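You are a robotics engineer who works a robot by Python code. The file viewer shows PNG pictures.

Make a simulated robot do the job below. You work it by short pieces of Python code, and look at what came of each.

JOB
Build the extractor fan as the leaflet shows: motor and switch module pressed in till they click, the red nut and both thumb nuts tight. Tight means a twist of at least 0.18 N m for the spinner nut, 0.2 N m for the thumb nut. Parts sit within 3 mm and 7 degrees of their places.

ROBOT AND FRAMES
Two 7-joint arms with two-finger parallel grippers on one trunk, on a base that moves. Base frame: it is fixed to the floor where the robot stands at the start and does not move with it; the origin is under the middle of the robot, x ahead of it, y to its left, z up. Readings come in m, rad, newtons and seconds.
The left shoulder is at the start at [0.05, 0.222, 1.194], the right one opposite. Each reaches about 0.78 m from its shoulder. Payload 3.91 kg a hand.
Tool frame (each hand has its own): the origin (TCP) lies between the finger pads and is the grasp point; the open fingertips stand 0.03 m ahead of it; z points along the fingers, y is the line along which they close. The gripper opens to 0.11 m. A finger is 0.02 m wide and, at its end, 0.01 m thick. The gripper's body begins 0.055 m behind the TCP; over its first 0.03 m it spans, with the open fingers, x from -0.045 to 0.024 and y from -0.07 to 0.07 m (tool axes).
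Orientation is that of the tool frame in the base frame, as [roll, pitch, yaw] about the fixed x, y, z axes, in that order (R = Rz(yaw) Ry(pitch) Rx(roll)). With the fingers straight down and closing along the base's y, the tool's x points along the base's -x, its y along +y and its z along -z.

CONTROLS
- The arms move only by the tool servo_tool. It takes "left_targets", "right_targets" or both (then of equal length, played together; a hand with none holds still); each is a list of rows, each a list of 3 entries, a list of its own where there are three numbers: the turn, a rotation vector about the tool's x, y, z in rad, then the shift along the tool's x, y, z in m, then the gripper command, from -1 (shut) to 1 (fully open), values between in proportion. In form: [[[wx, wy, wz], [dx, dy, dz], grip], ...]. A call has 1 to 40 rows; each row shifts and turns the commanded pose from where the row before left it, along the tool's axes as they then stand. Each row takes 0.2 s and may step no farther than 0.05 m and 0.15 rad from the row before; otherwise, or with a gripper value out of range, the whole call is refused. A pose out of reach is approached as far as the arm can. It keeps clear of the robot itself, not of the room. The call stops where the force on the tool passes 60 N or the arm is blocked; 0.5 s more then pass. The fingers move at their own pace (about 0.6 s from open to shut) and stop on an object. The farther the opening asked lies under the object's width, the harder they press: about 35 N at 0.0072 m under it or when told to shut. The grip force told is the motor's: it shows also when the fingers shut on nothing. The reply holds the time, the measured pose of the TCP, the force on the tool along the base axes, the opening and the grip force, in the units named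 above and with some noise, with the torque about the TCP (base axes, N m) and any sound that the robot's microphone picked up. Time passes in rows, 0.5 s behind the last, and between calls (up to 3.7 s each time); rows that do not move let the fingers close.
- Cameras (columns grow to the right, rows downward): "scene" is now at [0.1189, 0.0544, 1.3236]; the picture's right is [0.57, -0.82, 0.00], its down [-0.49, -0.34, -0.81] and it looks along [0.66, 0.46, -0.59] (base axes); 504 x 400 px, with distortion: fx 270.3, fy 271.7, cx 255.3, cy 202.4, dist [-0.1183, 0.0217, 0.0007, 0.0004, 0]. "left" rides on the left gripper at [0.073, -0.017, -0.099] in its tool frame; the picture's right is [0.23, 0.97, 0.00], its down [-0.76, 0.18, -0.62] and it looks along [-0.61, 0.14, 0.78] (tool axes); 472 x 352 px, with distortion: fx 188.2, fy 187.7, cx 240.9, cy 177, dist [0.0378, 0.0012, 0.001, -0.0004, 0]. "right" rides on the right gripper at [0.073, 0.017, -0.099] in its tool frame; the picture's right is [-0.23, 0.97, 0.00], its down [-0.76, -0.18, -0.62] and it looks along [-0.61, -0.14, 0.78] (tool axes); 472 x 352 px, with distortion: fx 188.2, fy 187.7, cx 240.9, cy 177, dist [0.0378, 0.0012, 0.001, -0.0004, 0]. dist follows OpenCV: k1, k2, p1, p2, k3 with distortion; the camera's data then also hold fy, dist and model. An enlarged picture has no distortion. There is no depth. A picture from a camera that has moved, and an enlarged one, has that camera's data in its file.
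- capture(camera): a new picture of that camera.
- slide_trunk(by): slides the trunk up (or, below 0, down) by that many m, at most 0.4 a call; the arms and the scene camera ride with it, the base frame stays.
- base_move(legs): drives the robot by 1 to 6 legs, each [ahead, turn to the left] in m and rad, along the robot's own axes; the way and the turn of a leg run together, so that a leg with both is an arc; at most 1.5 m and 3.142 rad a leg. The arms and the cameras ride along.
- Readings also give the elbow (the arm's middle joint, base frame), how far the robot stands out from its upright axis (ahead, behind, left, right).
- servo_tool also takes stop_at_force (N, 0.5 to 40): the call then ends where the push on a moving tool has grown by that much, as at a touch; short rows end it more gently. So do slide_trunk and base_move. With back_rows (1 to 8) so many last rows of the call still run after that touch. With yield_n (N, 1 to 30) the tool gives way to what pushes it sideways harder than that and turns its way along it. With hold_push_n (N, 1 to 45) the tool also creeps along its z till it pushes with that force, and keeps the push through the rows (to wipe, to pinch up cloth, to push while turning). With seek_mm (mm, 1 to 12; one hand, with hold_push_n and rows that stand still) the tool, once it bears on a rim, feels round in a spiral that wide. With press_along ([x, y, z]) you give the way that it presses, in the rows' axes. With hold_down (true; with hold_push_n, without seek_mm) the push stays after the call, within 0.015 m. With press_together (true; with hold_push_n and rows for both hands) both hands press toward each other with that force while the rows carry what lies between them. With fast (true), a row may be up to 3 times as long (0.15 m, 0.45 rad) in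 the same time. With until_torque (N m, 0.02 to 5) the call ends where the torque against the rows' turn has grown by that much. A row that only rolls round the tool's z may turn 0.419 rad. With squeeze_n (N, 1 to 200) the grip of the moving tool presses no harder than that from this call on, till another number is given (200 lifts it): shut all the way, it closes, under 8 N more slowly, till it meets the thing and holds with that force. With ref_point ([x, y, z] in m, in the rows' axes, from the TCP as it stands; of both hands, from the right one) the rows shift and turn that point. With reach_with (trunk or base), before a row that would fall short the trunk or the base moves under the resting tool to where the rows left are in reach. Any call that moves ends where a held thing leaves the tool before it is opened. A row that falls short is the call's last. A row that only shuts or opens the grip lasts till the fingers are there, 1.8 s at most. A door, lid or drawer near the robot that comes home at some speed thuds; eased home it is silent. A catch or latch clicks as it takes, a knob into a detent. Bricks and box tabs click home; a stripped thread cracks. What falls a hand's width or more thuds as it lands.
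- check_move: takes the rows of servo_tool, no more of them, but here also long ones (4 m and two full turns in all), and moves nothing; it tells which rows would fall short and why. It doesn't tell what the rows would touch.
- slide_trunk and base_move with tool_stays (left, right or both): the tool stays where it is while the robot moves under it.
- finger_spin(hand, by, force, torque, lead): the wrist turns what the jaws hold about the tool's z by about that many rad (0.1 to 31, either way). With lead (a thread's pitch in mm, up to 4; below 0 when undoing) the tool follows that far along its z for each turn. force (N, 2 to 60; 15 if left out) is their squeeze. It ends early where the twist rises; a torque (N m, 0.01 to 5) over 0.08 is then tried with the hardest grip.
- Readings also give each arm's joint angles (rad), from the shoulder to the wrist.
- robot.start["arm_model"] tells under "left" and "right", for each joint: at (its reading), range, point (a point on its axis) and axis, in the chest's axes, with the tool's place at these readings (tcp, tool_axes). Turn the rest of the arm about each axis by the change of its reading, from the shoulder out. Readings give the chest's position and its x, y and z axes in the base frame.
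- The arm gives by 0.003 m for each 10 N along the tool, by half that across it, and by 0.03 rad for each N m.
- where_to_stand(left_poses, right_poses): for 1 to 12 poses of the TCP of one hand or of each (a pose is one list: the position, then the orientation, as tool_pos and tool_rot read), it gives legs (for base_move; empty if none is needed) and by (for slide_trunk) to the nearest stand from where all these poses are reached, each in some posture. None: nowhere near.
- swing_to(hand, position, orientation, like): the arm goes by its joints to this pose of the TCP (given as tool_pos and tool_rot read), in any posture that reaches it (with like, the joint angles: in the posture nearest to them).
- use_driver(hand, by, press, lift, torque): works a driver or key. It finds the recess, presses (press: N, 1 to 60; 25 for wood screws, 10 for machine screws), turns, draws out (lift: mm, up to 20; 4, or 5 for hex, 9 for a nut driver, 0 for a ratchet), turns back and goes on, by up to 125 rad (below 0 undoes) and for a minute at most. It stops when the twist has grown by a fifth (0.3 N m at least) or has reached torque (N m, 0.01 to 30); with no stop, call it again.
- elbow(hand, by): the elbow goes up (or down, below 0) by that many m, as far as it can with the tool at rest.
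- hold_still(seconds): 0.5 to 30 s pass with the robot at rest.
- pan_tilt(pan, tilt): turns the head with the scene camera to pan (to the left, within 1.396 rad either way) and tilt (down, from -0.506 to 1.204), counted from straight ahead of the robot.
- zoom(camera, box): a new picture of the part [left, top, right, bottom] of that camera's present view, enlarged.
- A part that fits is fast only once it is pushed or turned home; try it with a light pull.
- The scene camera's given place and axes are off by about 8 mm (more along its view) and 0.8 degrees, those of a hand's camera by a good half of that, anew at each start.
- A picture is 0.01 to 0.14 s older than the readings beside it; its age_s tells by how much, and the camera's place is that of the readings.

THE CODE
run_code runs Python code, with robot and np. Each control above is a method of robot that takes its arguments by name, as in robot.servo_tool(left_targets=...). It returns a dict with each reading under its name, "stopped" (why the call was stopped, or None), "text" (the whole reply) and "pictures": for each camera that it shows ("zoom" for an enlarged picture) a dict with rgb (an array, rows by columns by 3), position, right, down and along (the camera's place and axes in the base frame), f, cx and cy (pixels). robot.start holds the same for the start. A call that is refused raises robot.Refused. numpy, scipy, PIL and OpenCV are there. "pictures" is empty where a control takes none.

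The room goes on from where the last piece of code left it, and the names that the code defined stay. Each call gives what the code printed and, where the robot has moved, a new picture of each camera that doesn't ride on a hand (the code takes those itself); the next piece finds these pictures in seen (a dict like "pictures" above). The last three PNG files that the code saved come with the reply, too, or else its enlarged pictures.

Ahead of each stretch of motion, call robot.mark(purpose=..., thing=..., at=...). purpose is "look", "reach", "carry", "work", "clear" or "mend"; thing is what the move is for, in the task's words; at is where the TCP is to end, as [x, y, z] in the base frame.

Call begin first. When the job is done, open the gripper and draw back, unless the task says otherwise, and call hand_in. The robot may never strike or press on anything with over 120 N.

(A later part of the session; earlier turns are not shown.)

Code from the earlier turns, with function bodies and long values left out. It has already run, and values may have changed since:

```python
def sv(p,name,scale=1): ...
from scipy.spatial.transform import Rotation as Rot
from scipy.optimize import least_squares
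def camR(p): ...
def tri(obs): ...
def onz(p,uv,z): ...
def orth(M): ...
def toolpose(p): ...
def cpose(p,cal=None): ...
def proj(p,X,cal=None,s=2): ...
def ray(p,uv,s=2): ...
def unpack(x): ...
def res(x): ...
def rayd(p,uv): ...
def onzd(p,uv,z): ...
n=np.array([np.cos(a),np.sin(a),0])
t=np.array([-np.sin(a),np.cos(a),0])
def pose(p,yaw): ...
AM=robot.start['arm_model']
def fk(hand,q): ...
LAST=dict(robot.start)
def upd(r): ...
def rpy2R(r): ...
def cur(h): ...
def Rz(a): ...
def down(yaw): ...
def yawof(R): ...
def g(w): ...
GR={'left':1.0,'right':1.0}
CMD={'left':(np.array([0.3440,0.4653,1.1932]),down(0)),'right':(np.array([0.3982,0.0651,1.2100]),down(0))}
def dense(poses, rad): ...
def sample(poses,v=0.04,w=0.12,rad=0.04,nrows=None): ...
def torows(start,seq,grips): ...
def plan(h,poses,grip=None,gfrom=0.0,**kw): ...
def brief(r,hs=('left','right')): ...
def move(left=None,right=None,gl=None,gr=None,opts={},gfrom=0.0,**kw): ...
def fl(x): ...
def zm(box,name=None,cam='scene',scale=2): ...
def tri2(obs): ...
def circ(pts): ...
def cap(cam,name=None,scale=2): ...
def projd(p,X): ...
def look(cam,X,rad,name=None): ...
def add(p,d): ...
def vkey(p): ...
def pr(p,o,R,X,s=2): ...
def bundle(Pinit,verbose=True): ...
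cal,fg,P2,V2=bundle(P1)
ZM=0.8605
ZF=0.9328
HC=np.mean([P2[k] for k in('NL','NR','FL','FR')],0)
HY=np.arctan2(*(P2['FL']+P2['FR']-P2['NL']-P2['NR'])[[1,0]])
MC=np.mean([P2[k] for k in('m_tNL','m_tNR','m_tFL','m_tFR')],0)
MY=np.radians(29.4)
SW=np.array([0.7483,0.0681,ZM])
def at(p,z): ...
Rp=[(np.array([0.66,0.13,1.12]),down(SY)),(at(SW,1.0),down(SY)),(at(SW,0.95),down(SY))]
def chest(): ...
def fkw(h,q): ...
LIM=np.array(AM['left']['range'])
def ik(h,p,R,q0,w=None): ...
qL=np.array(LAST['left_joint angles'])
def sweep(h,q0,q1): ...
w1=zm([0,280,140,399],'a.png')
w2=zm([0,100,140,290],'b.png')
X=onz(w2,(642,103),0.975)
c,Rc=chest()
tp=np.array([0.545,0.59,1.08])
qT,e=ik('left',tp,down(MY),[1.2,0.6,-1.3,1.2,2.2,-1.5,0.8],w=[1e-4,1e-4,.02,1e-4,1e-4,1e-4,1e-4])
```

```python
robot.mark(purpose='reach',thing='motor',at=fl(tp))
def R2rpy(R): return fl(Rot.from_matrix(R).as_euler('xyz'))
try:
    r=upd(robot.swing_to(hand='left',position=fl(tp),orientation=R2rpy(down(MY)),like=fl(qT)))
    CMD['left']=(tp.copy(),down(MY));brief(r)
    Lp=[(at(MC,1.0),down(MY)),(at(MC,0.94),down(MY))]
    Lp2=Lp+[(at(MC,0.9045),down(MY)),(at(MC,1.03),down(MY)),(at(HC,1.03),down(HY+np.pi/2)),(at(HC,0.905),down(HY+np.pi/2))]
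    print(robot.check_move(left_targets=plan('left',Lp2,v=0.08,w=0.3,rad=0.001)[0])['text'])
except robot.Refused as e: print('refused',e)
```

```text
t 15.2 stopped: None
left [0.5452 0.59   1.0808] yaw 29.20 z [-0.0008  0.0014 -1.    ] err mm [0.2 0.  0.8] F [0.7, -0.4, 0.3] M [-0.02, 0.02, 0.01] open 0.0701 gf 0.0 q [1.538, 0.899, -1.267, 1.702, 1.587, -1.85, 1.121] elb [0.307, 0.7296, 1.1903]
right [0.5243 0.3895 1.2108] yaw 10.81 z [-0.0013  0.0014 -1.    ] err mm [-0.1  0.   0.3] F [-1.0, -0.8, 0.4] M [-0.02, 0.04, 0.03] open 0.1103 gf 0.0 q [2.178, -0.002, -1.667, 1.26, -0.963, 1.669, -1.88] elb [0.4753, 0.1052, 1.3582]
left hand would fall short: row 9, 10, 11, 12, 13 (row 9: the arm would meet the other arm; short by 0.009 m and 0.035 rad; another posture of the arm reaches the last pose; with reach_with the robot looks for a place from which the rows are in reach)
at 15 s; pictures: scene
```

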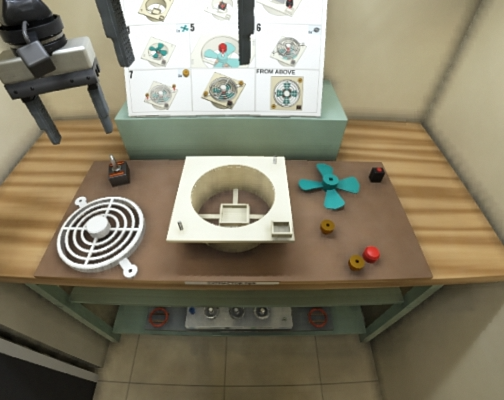

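```python
robot.mark(purpose='reach',thing='motor (left hand) and switch module (right hand)',at=fl(at(MC,0.94)))
r=move(left=Lp,right=Rp,gr=g(0.05))
l3=look('left',at(MC,0.885),0.05,'a.png')
r3=look('right',at(SW,0.878),0.04,'b.png')
cap('left','c.png')
print(toolpose(l3),toolpose(r3))
for k in ('m_tNL','m_tNR','m_tFL','m_tFR','m_bNL','m_bNR'): print(k,proj(l3,P2[k]))
print(proj(r3,P2['swbtn']))
```

```text
t 18.8 stopped: None
left [0.6345 0.6446 0.9401] yaw 29.20 z [-0.0025  0.0004 -1.    ] err mm [-0.1 -1.1  0.1] F [-0.1, 0.4, -0.3] M [-0.01, 0.01, -0.02] open 0.0701 gf 0.1 q [1.328, 0.693, -1.353, 1.14, 1.377, -1.55, 0.747] elb [0.3478, 0.6938, 1.1405]
right [0.7491 0.0684 0.9485] yaw 11.49 z [ 0.0011 -0.0004 -1.    ] err mm [ 0.8  0.3 -1.5] F [0.1, -0.1, 0.1] M [-0.03, -0.06, -0.02] open 0.0502 gf 0.0 q [1.653, 0.663, -1.934, 1.133, -1.377, 1.318, -2.717] elb [0.5083, -0.0773, 1.2085]
  * left joints allow a turn about the tool's z of : [3.665, -2.269]
  * right joints allow a turn about the tool's z of : [5.76, -0.175]
(array([0.635 , 0.6461, 0.94  ]), array([[-0.8739, -0.486 ,  0.0002],
       [-0.486 ,  0.8739,  0.002 ],
       [-0.0011,  0.0017, -1.    ]])) (array([0.7493, 0.0692, 0.9503]), array([[-0.9797, -0.2003,  0.0034],
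       [-0.2003,  0.9797, -0.0016],
       [-0.003 , -0.0022, -1.    ]]))
m_tNL [654.1448 255.6192]
m_tNR [364.9308 188.4944]
m_tFL [562.887 540.947]
m_tFR [316.6883 492.1225]
m_bNL [633.7365 195.4083]
m_bNR [380.0499 133.5042]
[469.3664 424.0179]
at 19 s; pictures: scene, a.png, b.png, c.png
```

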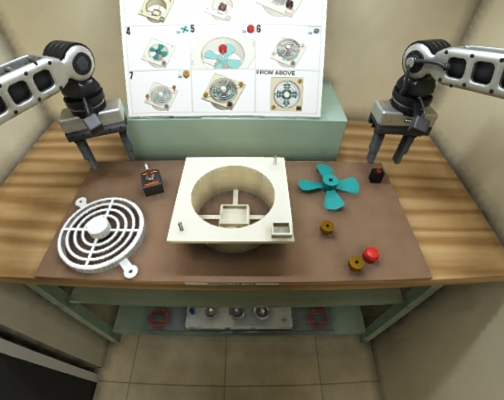

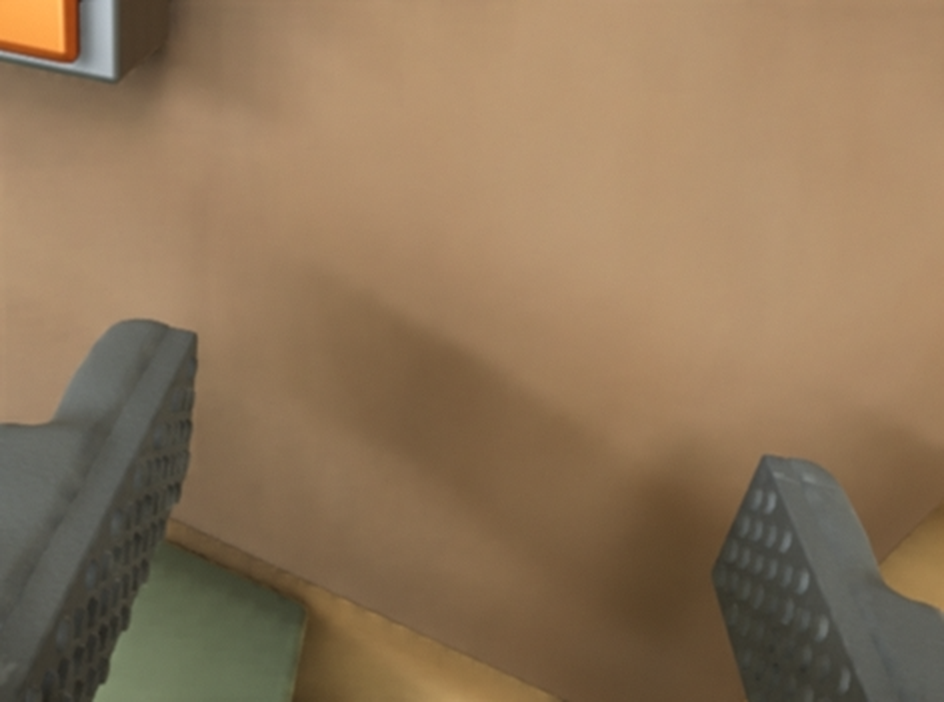

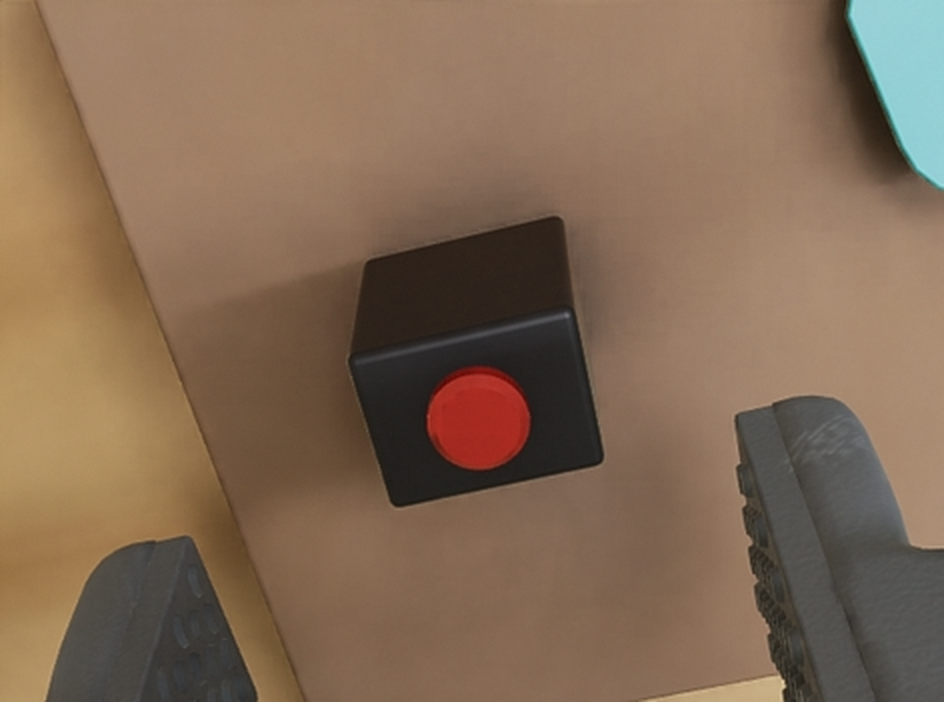

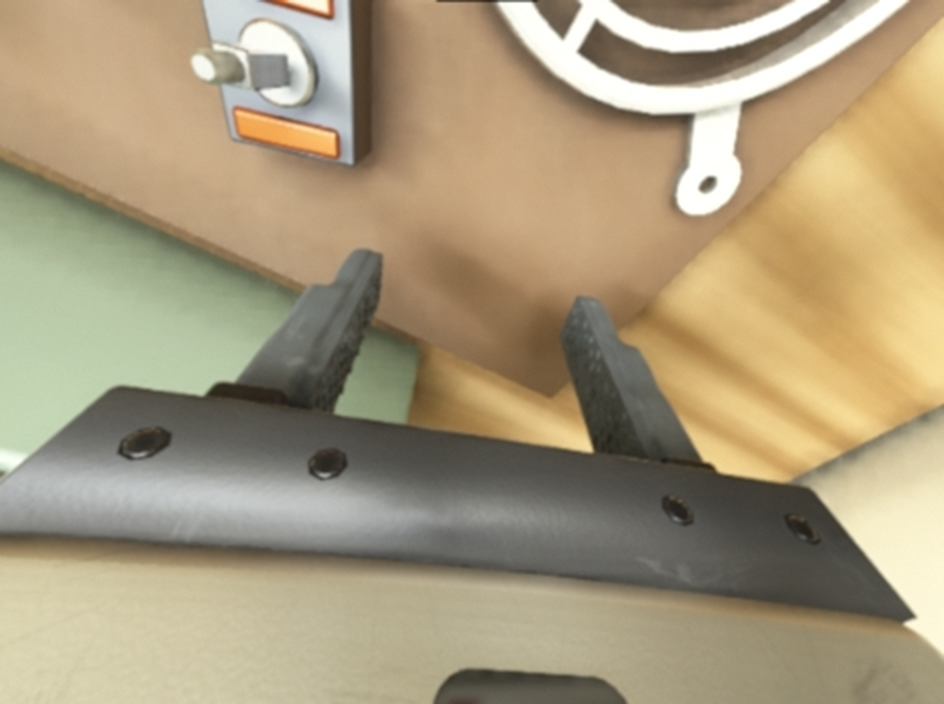

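```python
s3M=zm([128,158,178,200],'a.png')
l3M=zm([85,0,200,90],'b.png','left')
s3H=zm([160,148,300,255],'c.png')
```

```text
at 19 s; pictures: a.png, b.png, c.png
```

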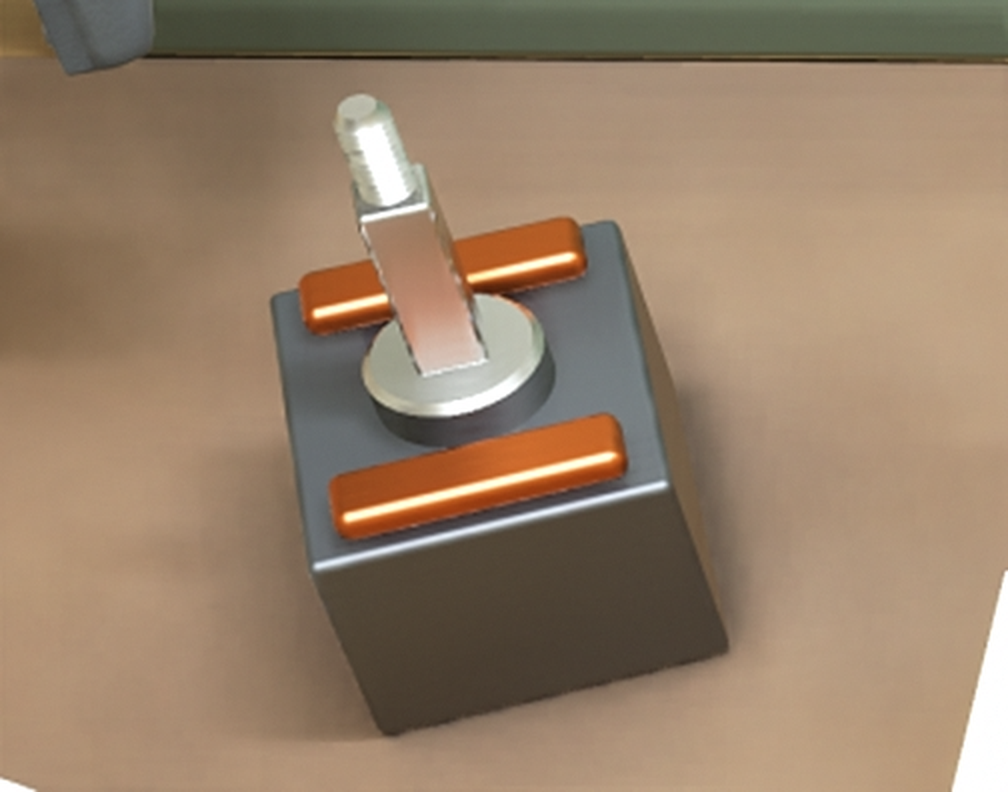

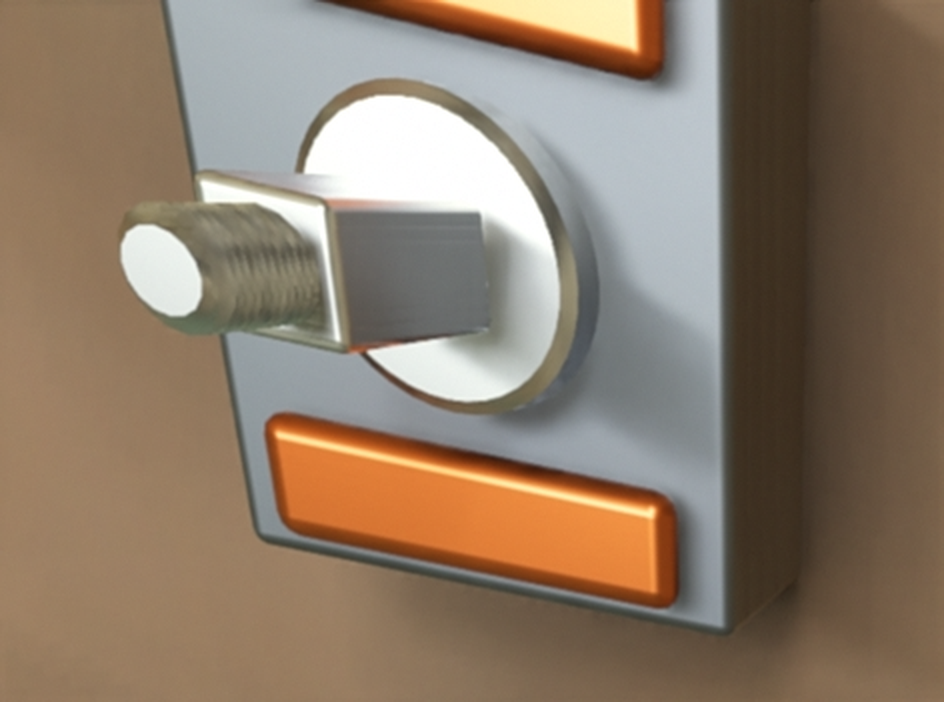

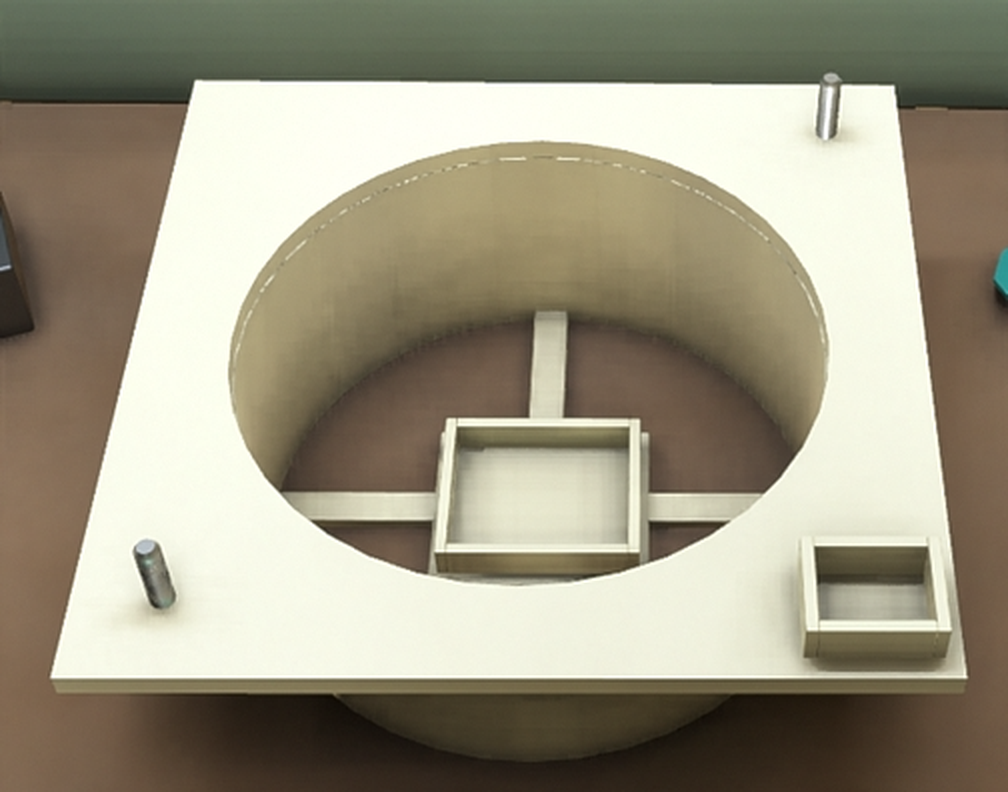

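```python
print('tip',tri([(s3M,(357,105)),(l3M,(162,269))]))
print('FL',tri([(s3M,(271,295)),(l3M,(729,634))]),'FR',tri([(s3M,(616,220)),(l3M,(256,540))]))
cs=[onz(s3M,uv,0.888) for uv in [(312,570),(669,484),(616,220),(271,295)]];print(cs,np.mean(cs,0))
d=cs[3]+cs[2]-cs[0]-cs[1];print(np.degrees(np.arctan2(d[1],d[0])),np.linalg.norm(d)/2)
d=cs[3]+cs[0]-cs[2]-cs[1];print(np.degrees(np.arctan2(d[1],d[0]))-90,np.linalg.norm(d)/2)
e=[onz(l3M,uv,0.888) for uv in [(729,634),(256,540),(722,2),(163,2)]]
for d in (e[0]-e[2],e[1]-e[3],e[0]-e[1]): print(np.degrees(np.arctan2(d[1],d[0])),np.linalg.norm(d))
print(onz(l3M,(162,269),0.932),e)
print('sq top',tri([(s3M,(362,221)),(l3M,(333,203))]),'sq bot',tri([(s3M,(420,375)),(l3M,(482,212))]))
print([onz(s3H,uv,ZF) for uv in [(51,678),(967,678),(194,80),(895,85)]])
print(onz(r3,(479,424),0.8926))
```

```text
tip (array([0.6234, 0.5582, 0.9324]), [np.float64(0.4), np.float64(0.4)])
FL (array([0.6334, 0.5871, 0.8896]), [np.float64(0.5), np.float64(0.5)]) FR (array([0.6539, 0.5536, 0.8894]), [np.float64(0.5), np.float64(0.5)])
[array([0.5939, 0.5637, 0.888 ]), array([0.6145, 0.5305, 0.888 ]), array([0.6546, 0.5546, 0.888 ]), array([0.6343, 0.5886, 0.888 ])] [0.6243 0.5594 0.888 ]
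31.314088006012042 0.04716913952506236
31.355652489254183 0.039340347869139314
31.46657885945104 0.04246196814561989
31.045444264400103 0.034896730358291536
121.57364524568136 0.03967382198477605
[0.6239 0.5579 0.932 ] [array([0.6344, 0.5867, 0.888 ]), array([0.6552, 0.5529, 0.888 ]), array([0.5982, 0.5646, 0.888 ]), array([0.6253, 0.5349, 0.888 ])]
sq top (array([0.6184, 0.5594, 0.9195]), [np.float64(0.2), np.float64(0.2)]) sq bot (array([0.6186, 0.5597, 0.896 ]), [np.float64(0.5), np.float64(0.5)])
[array([0.4587, 0.4417, 0.9328]), array([0.498 , 0.2444, 0.9328]), array([0.6562, 0.4813, 0.9328]), array([0.6956, 0.2832, 0.9328])]
[0.7481 0.069  0.8926]
at 19 s; pictures: none, as the robot has not moved
```

```python
MC0=MC.copy();MC=np.array([0.6238,0.5582,0.888]);MY=np.radians(31.3)
robot.mark(purpose='reach',thing='motor',at=fl(at(MC,0.905)))
r=move(left=[(at(MC0*0.85+MC*0.15,0.985),down(MY)),(at(MC,0.98),down(MY)),(at(MC,0.905),down(MY))],v=0.03,rad=0.03)
l4=look('left',at(MC,0.89),0.05,'a.png')
print(toolpose(l4))
```

```text
t 21.0 stopped: None
left [0.6238 0.5581 0.9049] yaw 31.32 z [-0.0022  0.0017 -1.    ] err mm [ 0.  -0.1 -0.1] F [0.6, 0.5, 0.3] M [0.03, -0.01, 0.01] open 0.0701 gf 0.0 q [1.257, 0.614, -1.389, 1.309, 1.323, -1.504, 1.035] elb [0.3646, 0.6745, 1.119]
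  * left joints allow a turn about the tool's z of : [4.014, -1.92]
(array([0.623 , 0.5588, 0.9047]), array([[-0.8555, -0.5179,  0.0008],
       [-0.5179,  0.8555,  0.0054],
       [-0.0035,  0.0042, -1.    ]]))
at 21 s; pictures: scene, a.png
```

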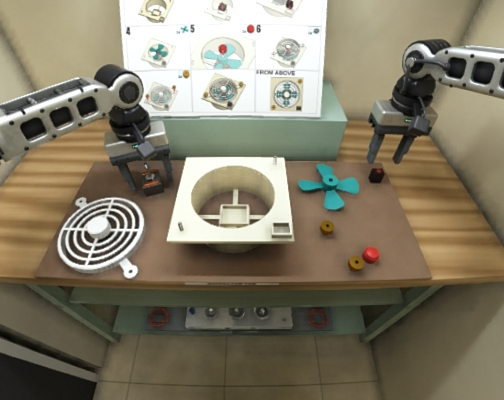

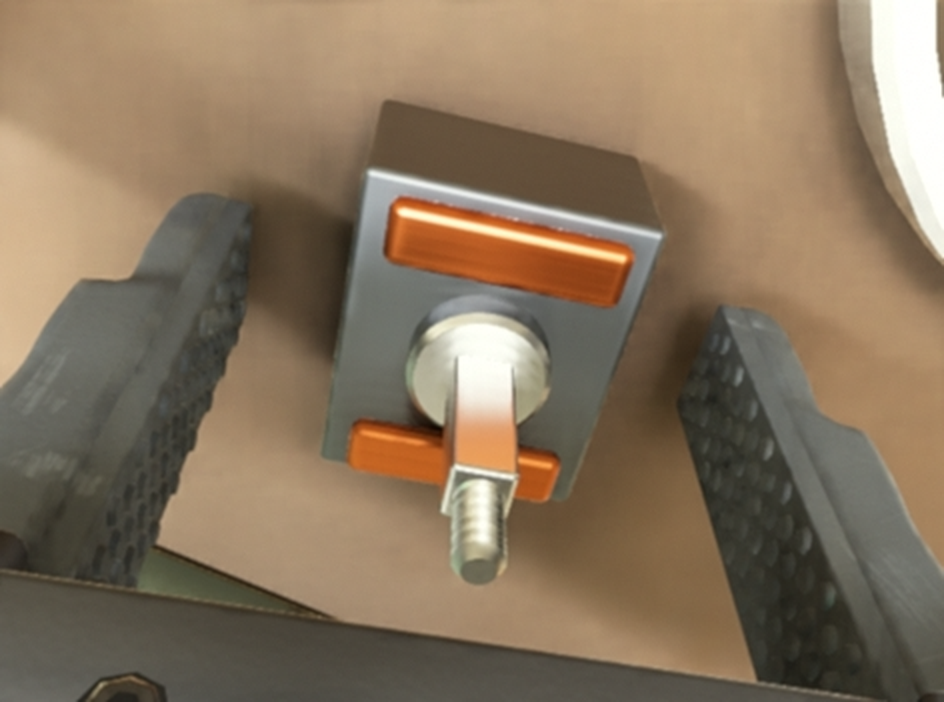

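```python
def totool(p,X):
    o,R=toolpose(p);return (X-o)@R
def intool(p,uv,zt):
    o,d=ray(p,uv);to,R=toolpose(p);o=(o-to)@R;d=d@R;return o+d*(zt-o[2])/d[2]
cs=[intool(l4,uv,0.0165) for uv in [(366,169),(665,234),(568,503),(321,457)]];print(cs,np.mean(cs,0))
def grip(h,val,nrows=1,**kw):
    r=upd(robot.servo_tool(**{h+'_targets':[[[0,0,0],[0,0,0],val]]*nrows},**kw));GR[h]=val;brief(r,(h,));return r
if np.linalg.norm(np.mean(cs,0)[:2])<0.002:
    r=grip('left',-1.0)
    l5=look('left',at(MC,0.89),0.04,'a.png')
    if 0.035<LAST['left_opening']<0.042:
        robot.mark(purpose='carry',thing='motor',at=fl(at(HC,0.93)))
        r=move(left=[(at(MC,1.02),down(MY+0.05)),(at(HC,1.02),down(HY+np.pi/2-0.1)),(at(HC,0.93),down(HY+np.pi/2))],v=0.035,w=0.14,rad=0.035)
        l6=look('left',at(HC,0.885),0.05,'b.png')
        s6=look('scene',at(HC,0.885),0.05,'c.png')
```

```text
[array([ 0.0238, -0.0204,  0.0165]), array([0.0241, 0.0194, 0.0165]), array([-0.0241,  0.0201,  0.0165]), array([-0.0236, -0.0204,  0.0165])] [ 0.0001 -0.0003  0.0165]
t 22.0 stopped: None
left [0.6236 0.5582 0.9048] yaw 31.20 z [-0.0005  0.0027 -1.    ] err mm [-0.2  0.  -0.2] F [1.0, -1.3, -0.4] M [0.02, 0.01, 0.0] open 0.0397 gf 35.0 q [1.257, 0.614, -1.389, 1.311, 1.321, -1.504, 1.035] elb [0.3646, 0.6745, 1.119]
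  * left_mean force : [0.23, -0.41, 0.04]
  * right_mean force : [0.13, -0.04, -0.01]
  * left joints allow a turn about the tool's z of : [4.014, -1.92]
t 25.5 stopped: None
left [0.5758 0.3615 0.9299] yaw 101.16 z [-0.0029  0.0015 -1.    ] err mm [-1.3 -0.4 -0.1] F [-0.2, -0.6, -3.7] M [0.05, 0.03, -0.01] open 0.0397 gf 35.2 q [1.262, 0.302, -1.41, 1.552, 1.276, -1.63, 2.789] elb [0.4128, 0.5985, 1.1076]
  * left joints allow a turn about the tool's z of : [5.76, -0.175]
at 26 s; pictures: scene, a.png, b.png, c.png
```

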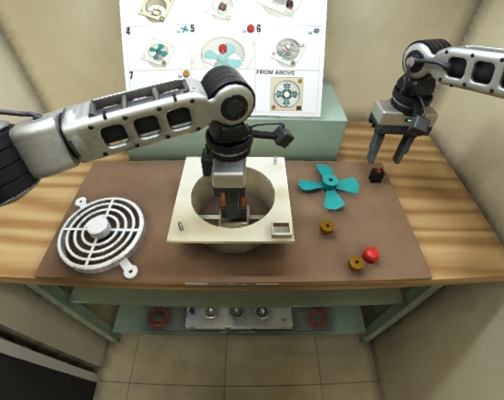

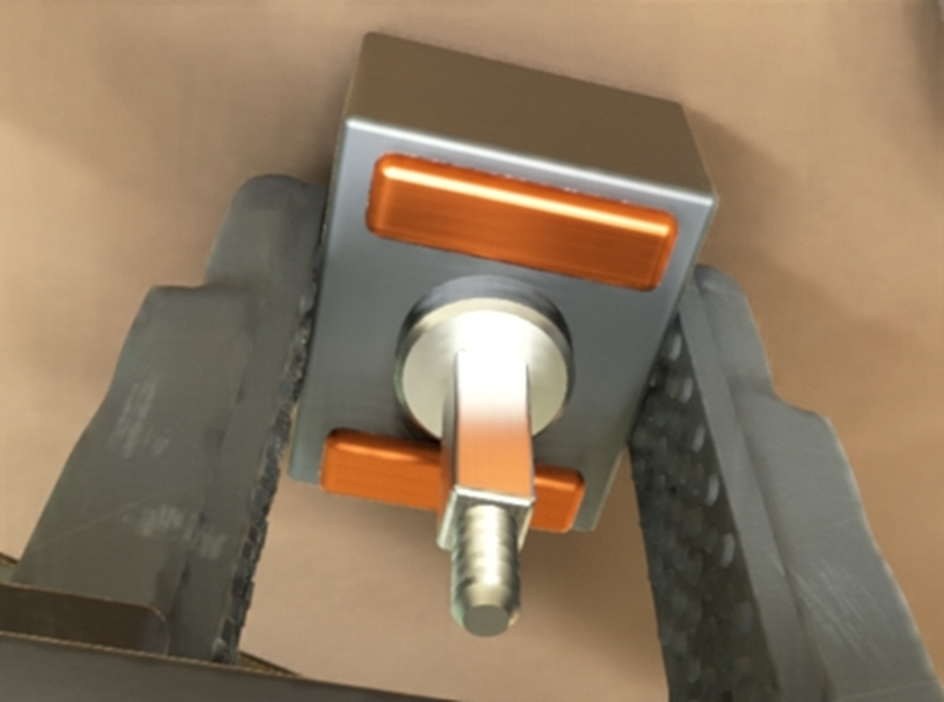

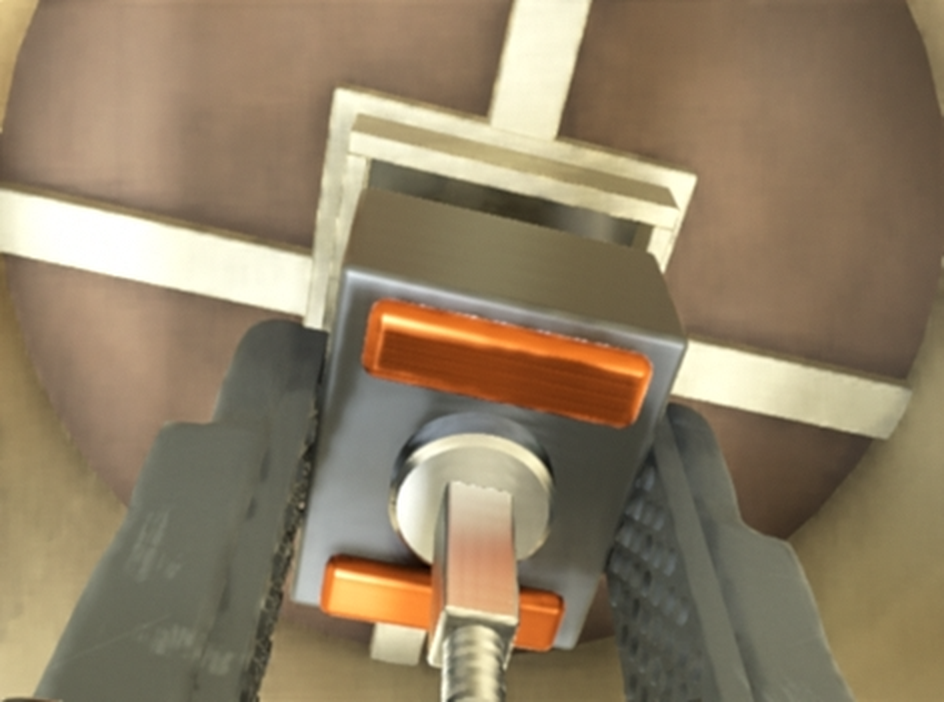

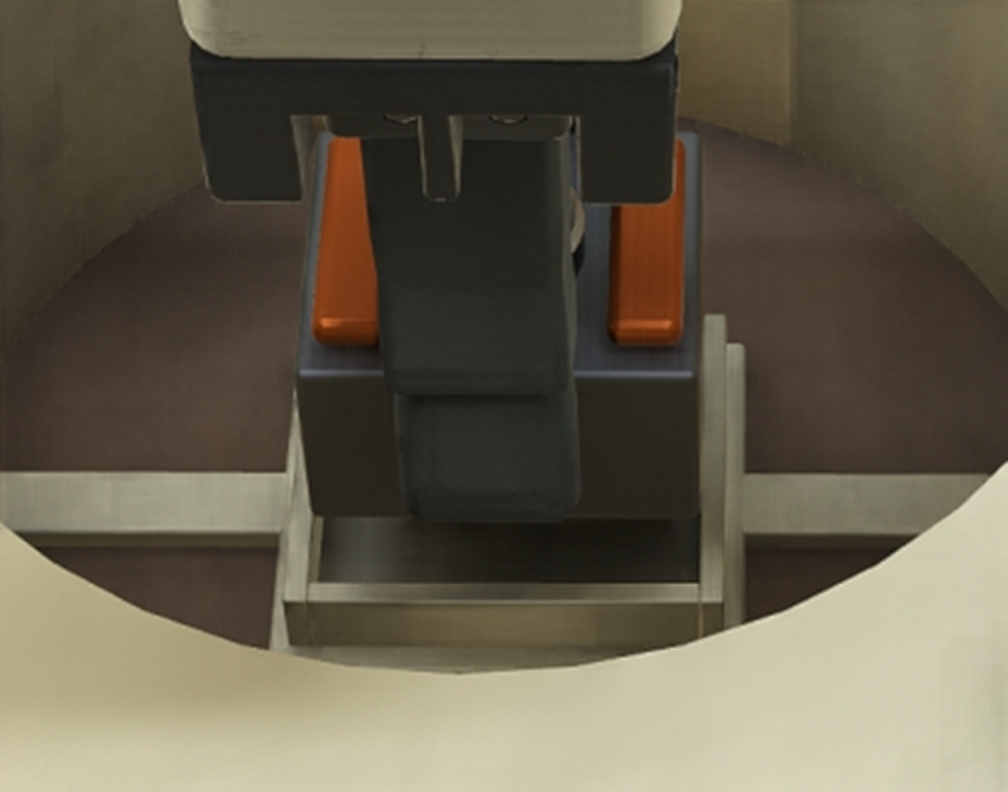

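```python
m=[intool(l6,uv,0.0445) for uv in [(363,186),(652,251)]];s_=[intool(l6,uv,0.0557) for uv in [(352,131),(679,208)]]
mt=[intool(l6,uv,0.0165) for uv in [(342,265),(689,343),(575,651),(291,600)]]
print(m,s_,mt,np.mean(mt,0))
m=[onz(s6,uv,0.8854) for uv in [(312,516),(700,519)]];s_=[onz(s6,uv,0.8742) for uv in [(284,601),(723,602)]]
for X in m+s_: print(round((X-HC)@n,4),round((X-HC)@t,4))
print(toolpose(l6)[0]-HC, fkw('left',LAST['left_joint angles'])[0]-HC)
```

```text
[array([ 0.0239, -0.0201,  0.0445]), array([0.0243, 0.0195, 0.0445])] [array([ 0.0273, -0.0231,  0.0557]), array([0.0276, 0.0241, 0.0557])] [array([ 0.0239, -0.02  ,  0.0165]), array([0.0239, 0.0201, 0.0165]), array([-0.0242,  0.0207,  0.0165]), array([-0.024 , -0.0198,  0.0165])] [-0.0001  0.0002  0.0165]
-0.0189 0.0241
-0.0192 -0.024
-0.0238 0.0281
-0.0238 -0.0269
[-0.0002  0.0014 -0.0039] [ 0.0012  0.0005 -0.0042]
at 26 s; pictures: none, as the robot has not moved
```

```python
def steps(h,ds,grip_=None,rots=None,**opts):
    # ds: list of world shifts
    p,R=CMD[h];seq=[]
    for i,d in enumerate(ds):
        p=p+np.array(d,float)
        if rots is not None: R=Rz(rots[i])@R
        seq.append((p,R))
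    gs=[GR[h]]*len(seq) if grip_ is None else (grip_ if isinstance(grip_,list) else [grip_]*len(seq))
    r=upd(robot.servo_tool(**{h+'_targets':torows(CMD[h],seq,gs)},**opts));GR[h]=gs[-1]
    CMD[h]=seq[-1] if not (r['stopped'] or 'hold_push_n' in opts) else (np.r_[seq[-1][0][:2],cur(h)[0][2]],seq[-1][1])
    brief(r,(h,));return r
Z=np.array([0,0,1.0])
robot.mark(purpose='carry',thing='motor',at=fl(at(HC,0.909)))
r=steps('left',[-0.0009*n+0.0004*t-0.004*Z,-0.004*Z,-0.003*Z]+[-0.002*Z]*7,stop_at_force=8)
print(r['text'])
```

```text
t 28.2 stopped: stopped in row 10 (left hand): the force on the tool changed by as much as was asked; the commanded pose now lies on the row's line, as far along as the tool got
left [0.5766 0.3625 0.9077] yaw 101.10 z [-0.0029  0.0015 -1.    ] err mm [0.4 0.3 0. ] F [-0.4, 0.7, -3.0] M [-0.05, 0.07, -0.01] open 0.0397 gf 35.2 q [1.225, 0.3, -1.426, 1.534, 1.241, -1.597, 2.777] elb [0.4086, 0.5953, 1.0964]
  * left joints allow a turn about the tool's z of : [5.76, -0.524]
  * heard : snap
  * stopped in row 10 (left hand) : the force on the tool changed by as much as was asked; the commanded pose now lies on the row's line, as far along as the tool got
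time: 28.2
left_tool_pos: [0.5766, 0.3625, 0.9077]
left_tool_rot: [3.139, 0.002, -1.377]
left_wrist_force: [-0.4, 0.7, -3.0]
left_moment: [-0.05, 0.07, -0.01]
left_opening: 0.0397
left_gripper_force: 35.2
left_joint angles: [1.225, 0.3, -1.426, 1.534, 1.241, -1.597, 2.777]
left_elbow: [0.4086, 0.5953, 1.0964]
right_tool_pos: [0.7492, 0.0681, 0.9485]
right_tool_rot: [-3.141, 0.001, -2.943]
right_wrist_force: [0.3, 0.0, 0.0]
right_moment: [0.04, 0.02, 0.0]
right_opening: 0.0502
right_gripper_force: 0.0
right_joint angles: [1.653, 0.663, -1.932, 1.133, -1.377, 1.319, -2.719]
right_elbow: [0.5083, -0.0773, 1.2085]
left joints allow a turn about the tool's z of: [5.76, -0.524]
trunk travel left (down, up): [-0.436, 0.047]
robot x, y, heading: [0.1477, 0.2494, 0.191]
stands out: [0.603, 0.293, 0.353, 0.459]
chest position: [0.1471, 0.25, 1.193]
chest axes: [[0.9818, 0.1898, -0.0001], [-0.1898, 0.9818, 0.0], [0.0001, 0.0001, 1.0]]
head pan, tilt: [0.0, 0.848]
heard: snap
stopped in row 10 (left hand): the force on the tool changed by as much as was asked; the commanded pose now lies on the row's line, as far along as the tool got
at 28 s; pictures: scene
```

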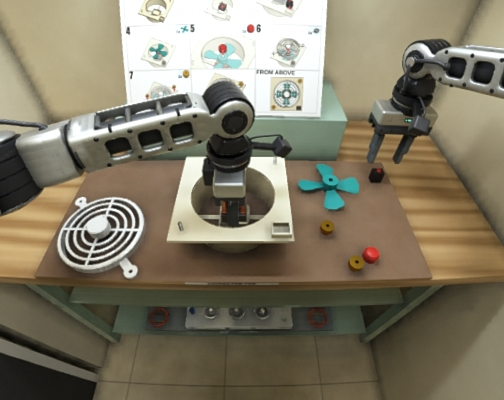

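```python
robot.mark(purpose='work',thing='motor',at=fl(cur('left')[0]))
r=steps('left',[-0.002*Z,-0.002*Z,-0.001*Z,0*Z,0*Z])
r=steps('left',[0.003*Z,0.002*Z,0.001*Z,0.0005*Z,0*Z,0*Z,0*Z])
l7=look('left',at(HC,0.885),0.05,'a.png')
s7=zm([160,148,300,255],'b.png')
```

```text
t 29.3 stopped: None
left [0.5766 0.3625 0.9077] yaw 101.10 z [-0.0029  0.0015 -1.    ] err mm [0.4 0.3 5. ] F [-1.5, 1.2, 8.0] M [0.0, 0.13, 0.01] open 0.0397 gf 35.4 q [1.223, 0.298, -1.424, 1.531, 1.239, -1.597, 2.775] elb [0.4091, 0.5934, 1.0982]
  * left_mean force : [-1.51, 1.87, 7.64]
  * right_mean force : [0.18, 0.16, 0.08]
  * left joints allow a turn about the tool's z of : [5.76, -0.524]
t 30.9 stopped: None
left [0.5752 0.3606 0.9106] yaw 101.10 z [-0.0031  0.0024 -1.    ] err mm [-1.  -1.6  1.4] F [0.4, -0.1, -7.8] M [0.03, -0.01, -0.02] open 0.0397 gf 35.0 q [1.223, 0.298, -1.422, 1.538, 1.239, -1.6, 2.78] elb [0.4091, 0.5934, 1.0982]
  * left_mean force : [0.25, 0.07, -7.13]
  * right_mean force : [0.12, -0.08, 0.14]
  * left joints allow a turn about the tool's z of : [5.76, -0.175]
at 31 s; pictures: scene, a.png, b.png
```

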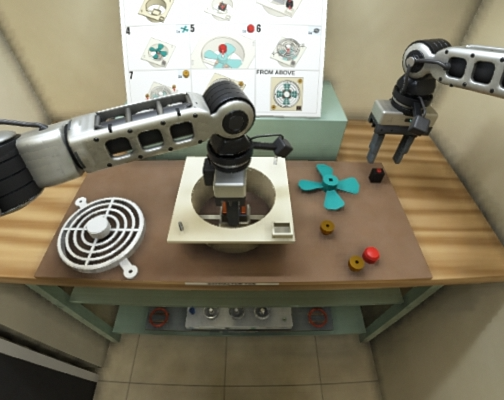

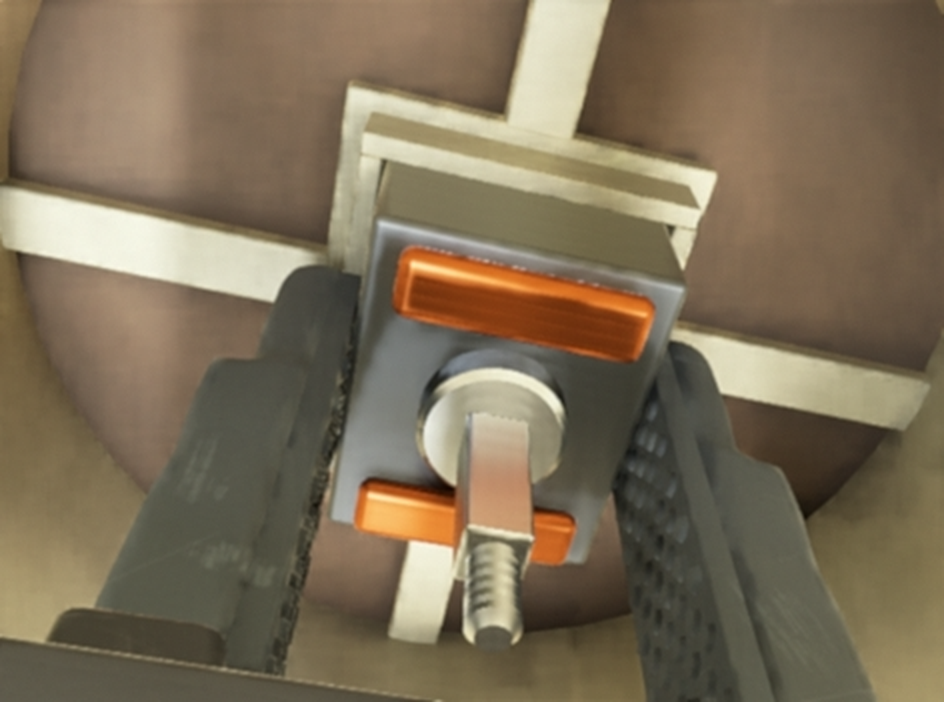

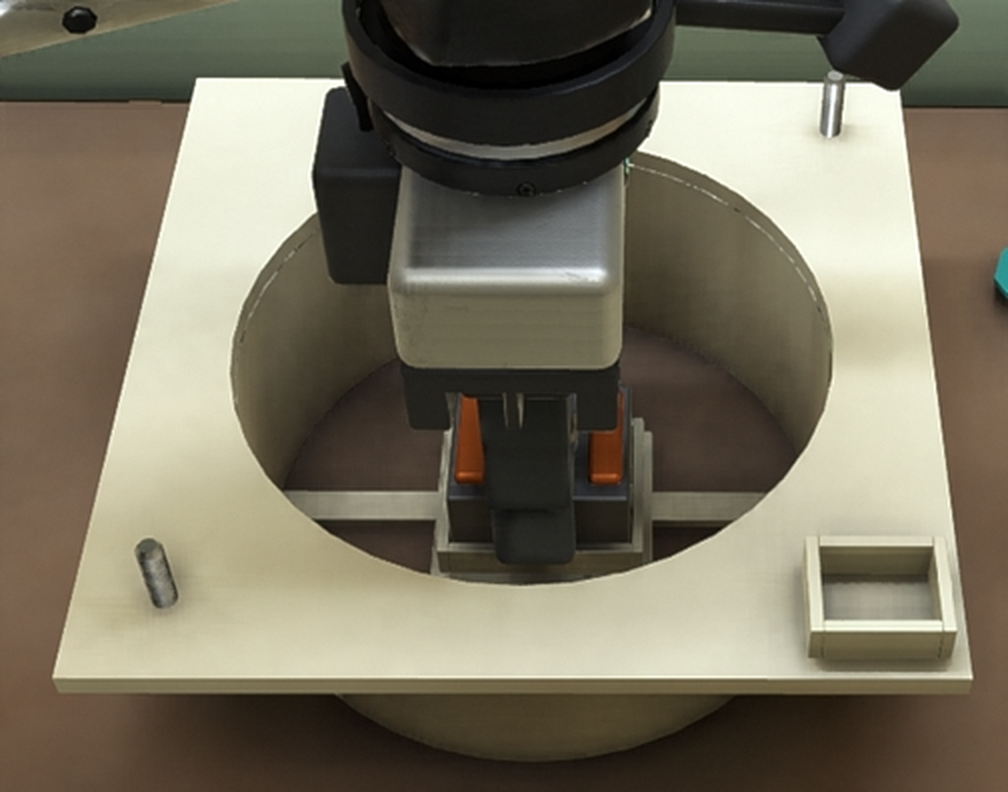

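```python
def est(h):
    p=cap(h);a1=toolpose(p);a2=cur(h);a3=fkw(h,LAST[h+'_joint angles'])
    return (0.4*a1[0]+0.4*a2[0]+0.2*a3[0]),orth(a1[1]+a2[1])
robot.mark(purpose='clear',thing='motor',at=fl(at(HC,0.908)))
r=steps('left',[-0.0015*Z,-0.0015*Z,0*Z,0*Z],grip_=[-1.0,-1.0,-1.0,g(0.056)])
print(est('left'),est('right'))
CMD['left']=(est('left')[0],CMD['left'][1])
r4=look('right',at(SW,0.878),0.04,'a.png')
cs=[onz(r3,uv,0.8900) for uv in [(347,357),(572,305),(606,463),(391,509)]];print(cs,np.mean(cs,0))
d=cs[1]+cs[2]-cs[0]-cs[3];print(np.degrees(np.arctan2(d[1],d[0]))-90,np.linalg.norm(d)/2)
d=cs[3]+cs[2]-cs[0]-cs[1];print(np.degrees(np.arctan2(d[1],d[0])),np.linalg.norm(d)/2)
print([onz(r3,uv,ZM) for uv in [(365,260),(563,214)]], totool(r3,np.mean(cs,0)))
s8=zm([160,148,300,255],'b.png')
RH=Rot.from_rotvec(-n*np.radians(45)).as_matrix()@down(HY-np.pi/2);print(RH[:,2]@n,RH[:,2]@t,RH[:,2][2],RH[:,0])
cp=at(HC,ZF)+0.089*t+0.005*n
PH=cp-RH@np.array([0.01,0,0.03]);print(PH)
Lp=[(at(HC,1.0),down(HY+np.pi/2-0.02)),(at(HC+0.06*t,1.02),down(HY)),(PH+0.05*Z,Rot.from_rotvec(-n*np.radians(35)).as_matrix()@down(HY-np.pi/2+0.1)),(PH+0.006*Z,RH)]
rows,seq=plan('left',Lp,w=0.145,rad=0.02);print(len(rows));print(robot.check_move(left_targets=rows)['text'])
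for p,R in seq: print(np.round([(p-HC)@n,(p-HC)@t,p[2]],3),round(np.degrees(yawof(R))))
```

```text
t 32.0 stopped: None
left [0.5774 0.361  0.9094] yaw 101.16 z [-0.0006 -0.0001 -1.    ] err mm [ 1.2 -1.2  3.2] F [-0.4, 0.0, 0.5] M [0.02, 0.02, -0.03] open 0.0556 gf 0.0 q [1.222, 0.298, -1.421, 1.532, 1.237, -1.599, 2.78] elb [0.4077, 0.5977, 1.096]
  * left_mean force : [-0.29, 0.15, -1.57]
  * right_mean force : [0.03, 0.34, -0.11]
  * left joints allow a turn about the tool's z of : [5.76, -0.175]
(array([0.5769, 0.3617, 0.9094]), array([[ 0.1935, -0.9811, -0.0008],
       [-0.9811, -0.1935,  0.001 ],
       [-0.0012,  0.0006, -1.    ]])) (array([0.7493, 0.0687, 0.9493]), array([[-0.9801, -0.1987,  0.0022],
       [-0.1987,  0.9801, -0.0008],
       [-0.002 , -0.0013, -1.    ]]))
[array([0.741 , 0.0549, 0.89  ]), array([0.736 , 0.0794, 0.89  ]), array([0.7547, 0.0833, 0.89  ]), array([0.7597, 0.0582, 0.89  ])] [0.7478 0.069  0.89  ]
11.341207534307173 0.02528536039099798
10.998410544551279 0.019059800236138076
[array([0.7409, 0.055 , 0.8605]), array([0.7361, 0.0797, 0.8605])] [0.0016 0.0002 0.0603]
-7.435195866349029e-18 -0.7071067811865475 -0.7071067811865475 [-0.1377  0.6936 -0.7071]
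[0.562  0.4641 0.9611]
28
every row is in reach
[-0.    -0.     0.919] 101
[-0.    -0.     0.948] 101
[-0.     0.     0.986] 100
[-0.     0.006  0.998] 92
[-0.     0.011  1.003] 84
[-0.     0.017  1.005] 76
[-0.     0.022  1.007] 68
[-0.     0.027  1.009] 60
[-0.     0.033  1.011] 52
[-0.     0.038  1.013] 44
[0.    0.043 1.014] 36
[0.    0.049 1.016] 28
[0.    0.054 1.017] 20
[0.    0.058 1.017] 12
[0.001 0.063 1.018] 4
[0.001 0.067 1.017] -3
[0.001 0.072 1.017] -10
[0.002 0.076 1.017] -18
[0.002 0.079 1.016] -25
[0.003 0.083 1.015] -32
[0.003 0.087 1.014] -39
[0.004 0.091 1.013] -46
[0.004 0.095 1.011] -54
[0.004 0.098 1.007] -61
[0.005 0.101 1.001] -69
[0.005 0.103 0.987] -75
[0.005 0.103 0.972] -78
[0.005 0.103 0.967] -79
at 32 s; pictures: scene, a.png, b.png
```

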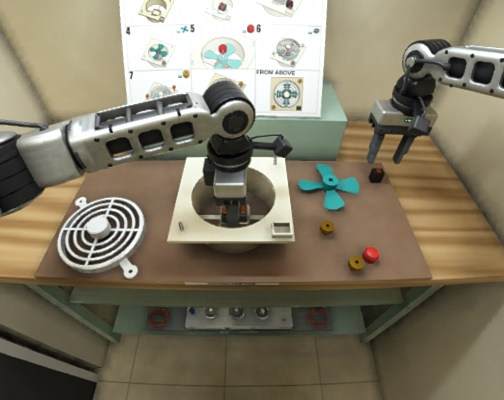

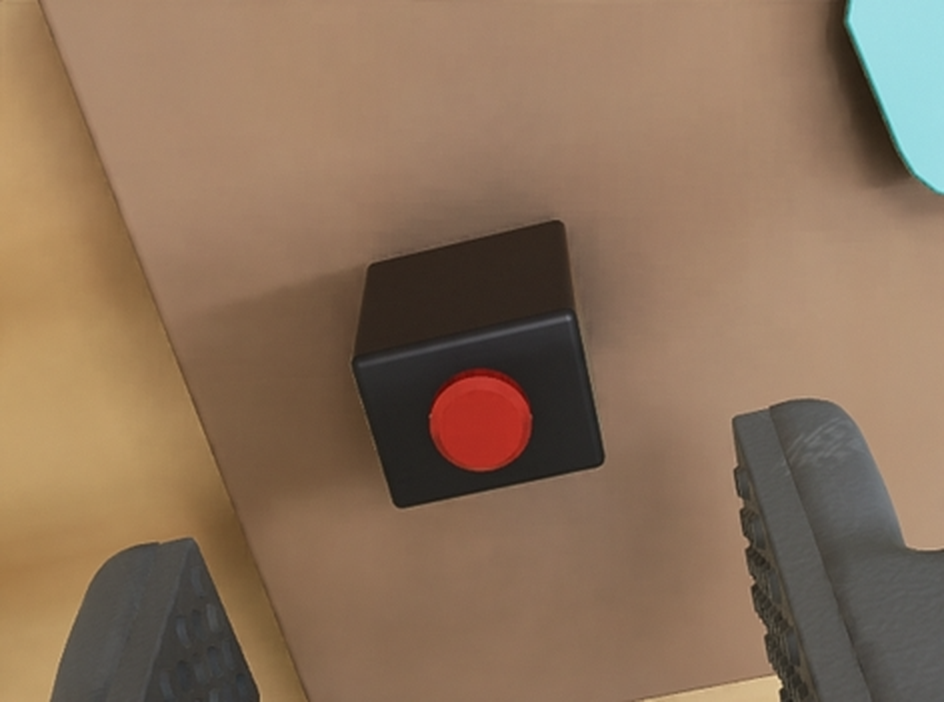

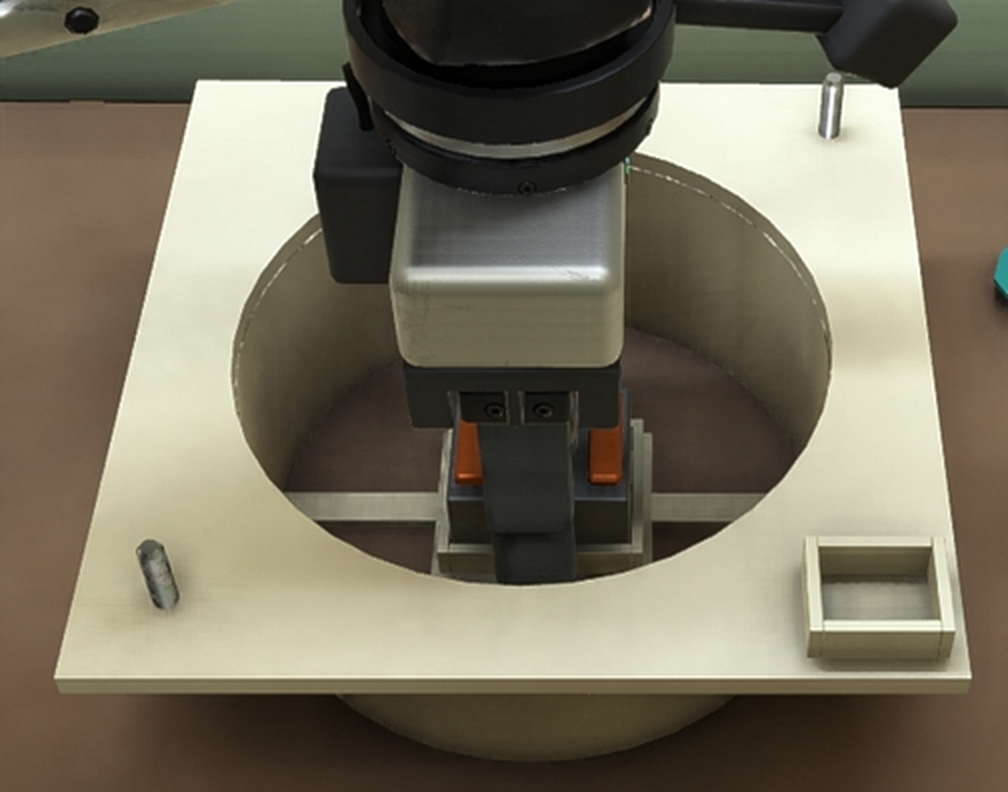

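```python
def both(Lp,Rp,gl=None,gr=None,kl={},kr={},late=(),opts={}):
    rl,sl=plan('left',Lp,gl,**kl);rr,sr=plan('right',Rp,gr,**kr);N=max(len(rl),len(rr))
    def pad(h,rows):
        k=N-len(rows)
        return ([[[0,0,0],[0,0,0],GR[h]]]*k+rows) if h in late else (rows+[[[0,0,0],[0,0,0],rows[-1][2]]]*k)
    r=upd(robot.servo_tool(left_targets=pad('left',rl),right_targets=pad('right',rr),**opts))
    for h,rows,s in (('left',rl,sl),('right',rr,sr)):
        GR[h]=rows[-1][2];CMD[h]=s[-1] if not r['stopped'] else est(h)
    brief(r);return r
SWg=at(CMD['right'][0]+CMD['right'][1]@np.array([0.0016,0.0002,0]),0.9062)
robot.mark(purpose='reach',thing='housing (left hand) and switch module (right hand)',at=fl(PH))
r=both(Lp,[(SWg,down(np.radians(11.2)))],kl=dict(w=0.145,rad=0.02),kr=dict(v=0.02),late=('right',))
r5=look('right',at(SW,0.885),0.035,'a.png')
cap('left','b.png')
s9=zm([160,148,300,255],'c.png')
```

```text
t 38.1 stopped: None
left [0.561  0.465  0.9658] yaw -78.53 z [ 0.1362 -0.6892 -0.7116] err mm [-1.   0.9 -1.3] F [0.6, -0.2, 0.3] M [-0.02, -0.01, 0.03] open 0.0556 gf 0.1 q [0.977, 0.899, -1.079, 1.726, 1.838, -1.131, -0.96] elb [0.2787, 0.7243, 1.0887]
right [0.7469 0.0688 0.9047] yaw 11.49 z [ 0.0011 -0.0004 -1.    ] err mm [ 0.2  0.8 -1.5] F [-0.6, 0.3, -0.9] M [0.02, -0.02, 0.0] open 0.0502 gf 0.0 q [1.566, 0.646, -1.939, 1.101, -1.401, 1.241, -2.724] elb [0.5132, -0.0755, 1.1851]
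  * left joints allow a turn about the tool's z of : [1.92, -4.014]
  * right joints allow a turn about the tool's z of : [5.76, -0.175]
at 38 s; pictures: scene, a.png, b.png, c.png
```

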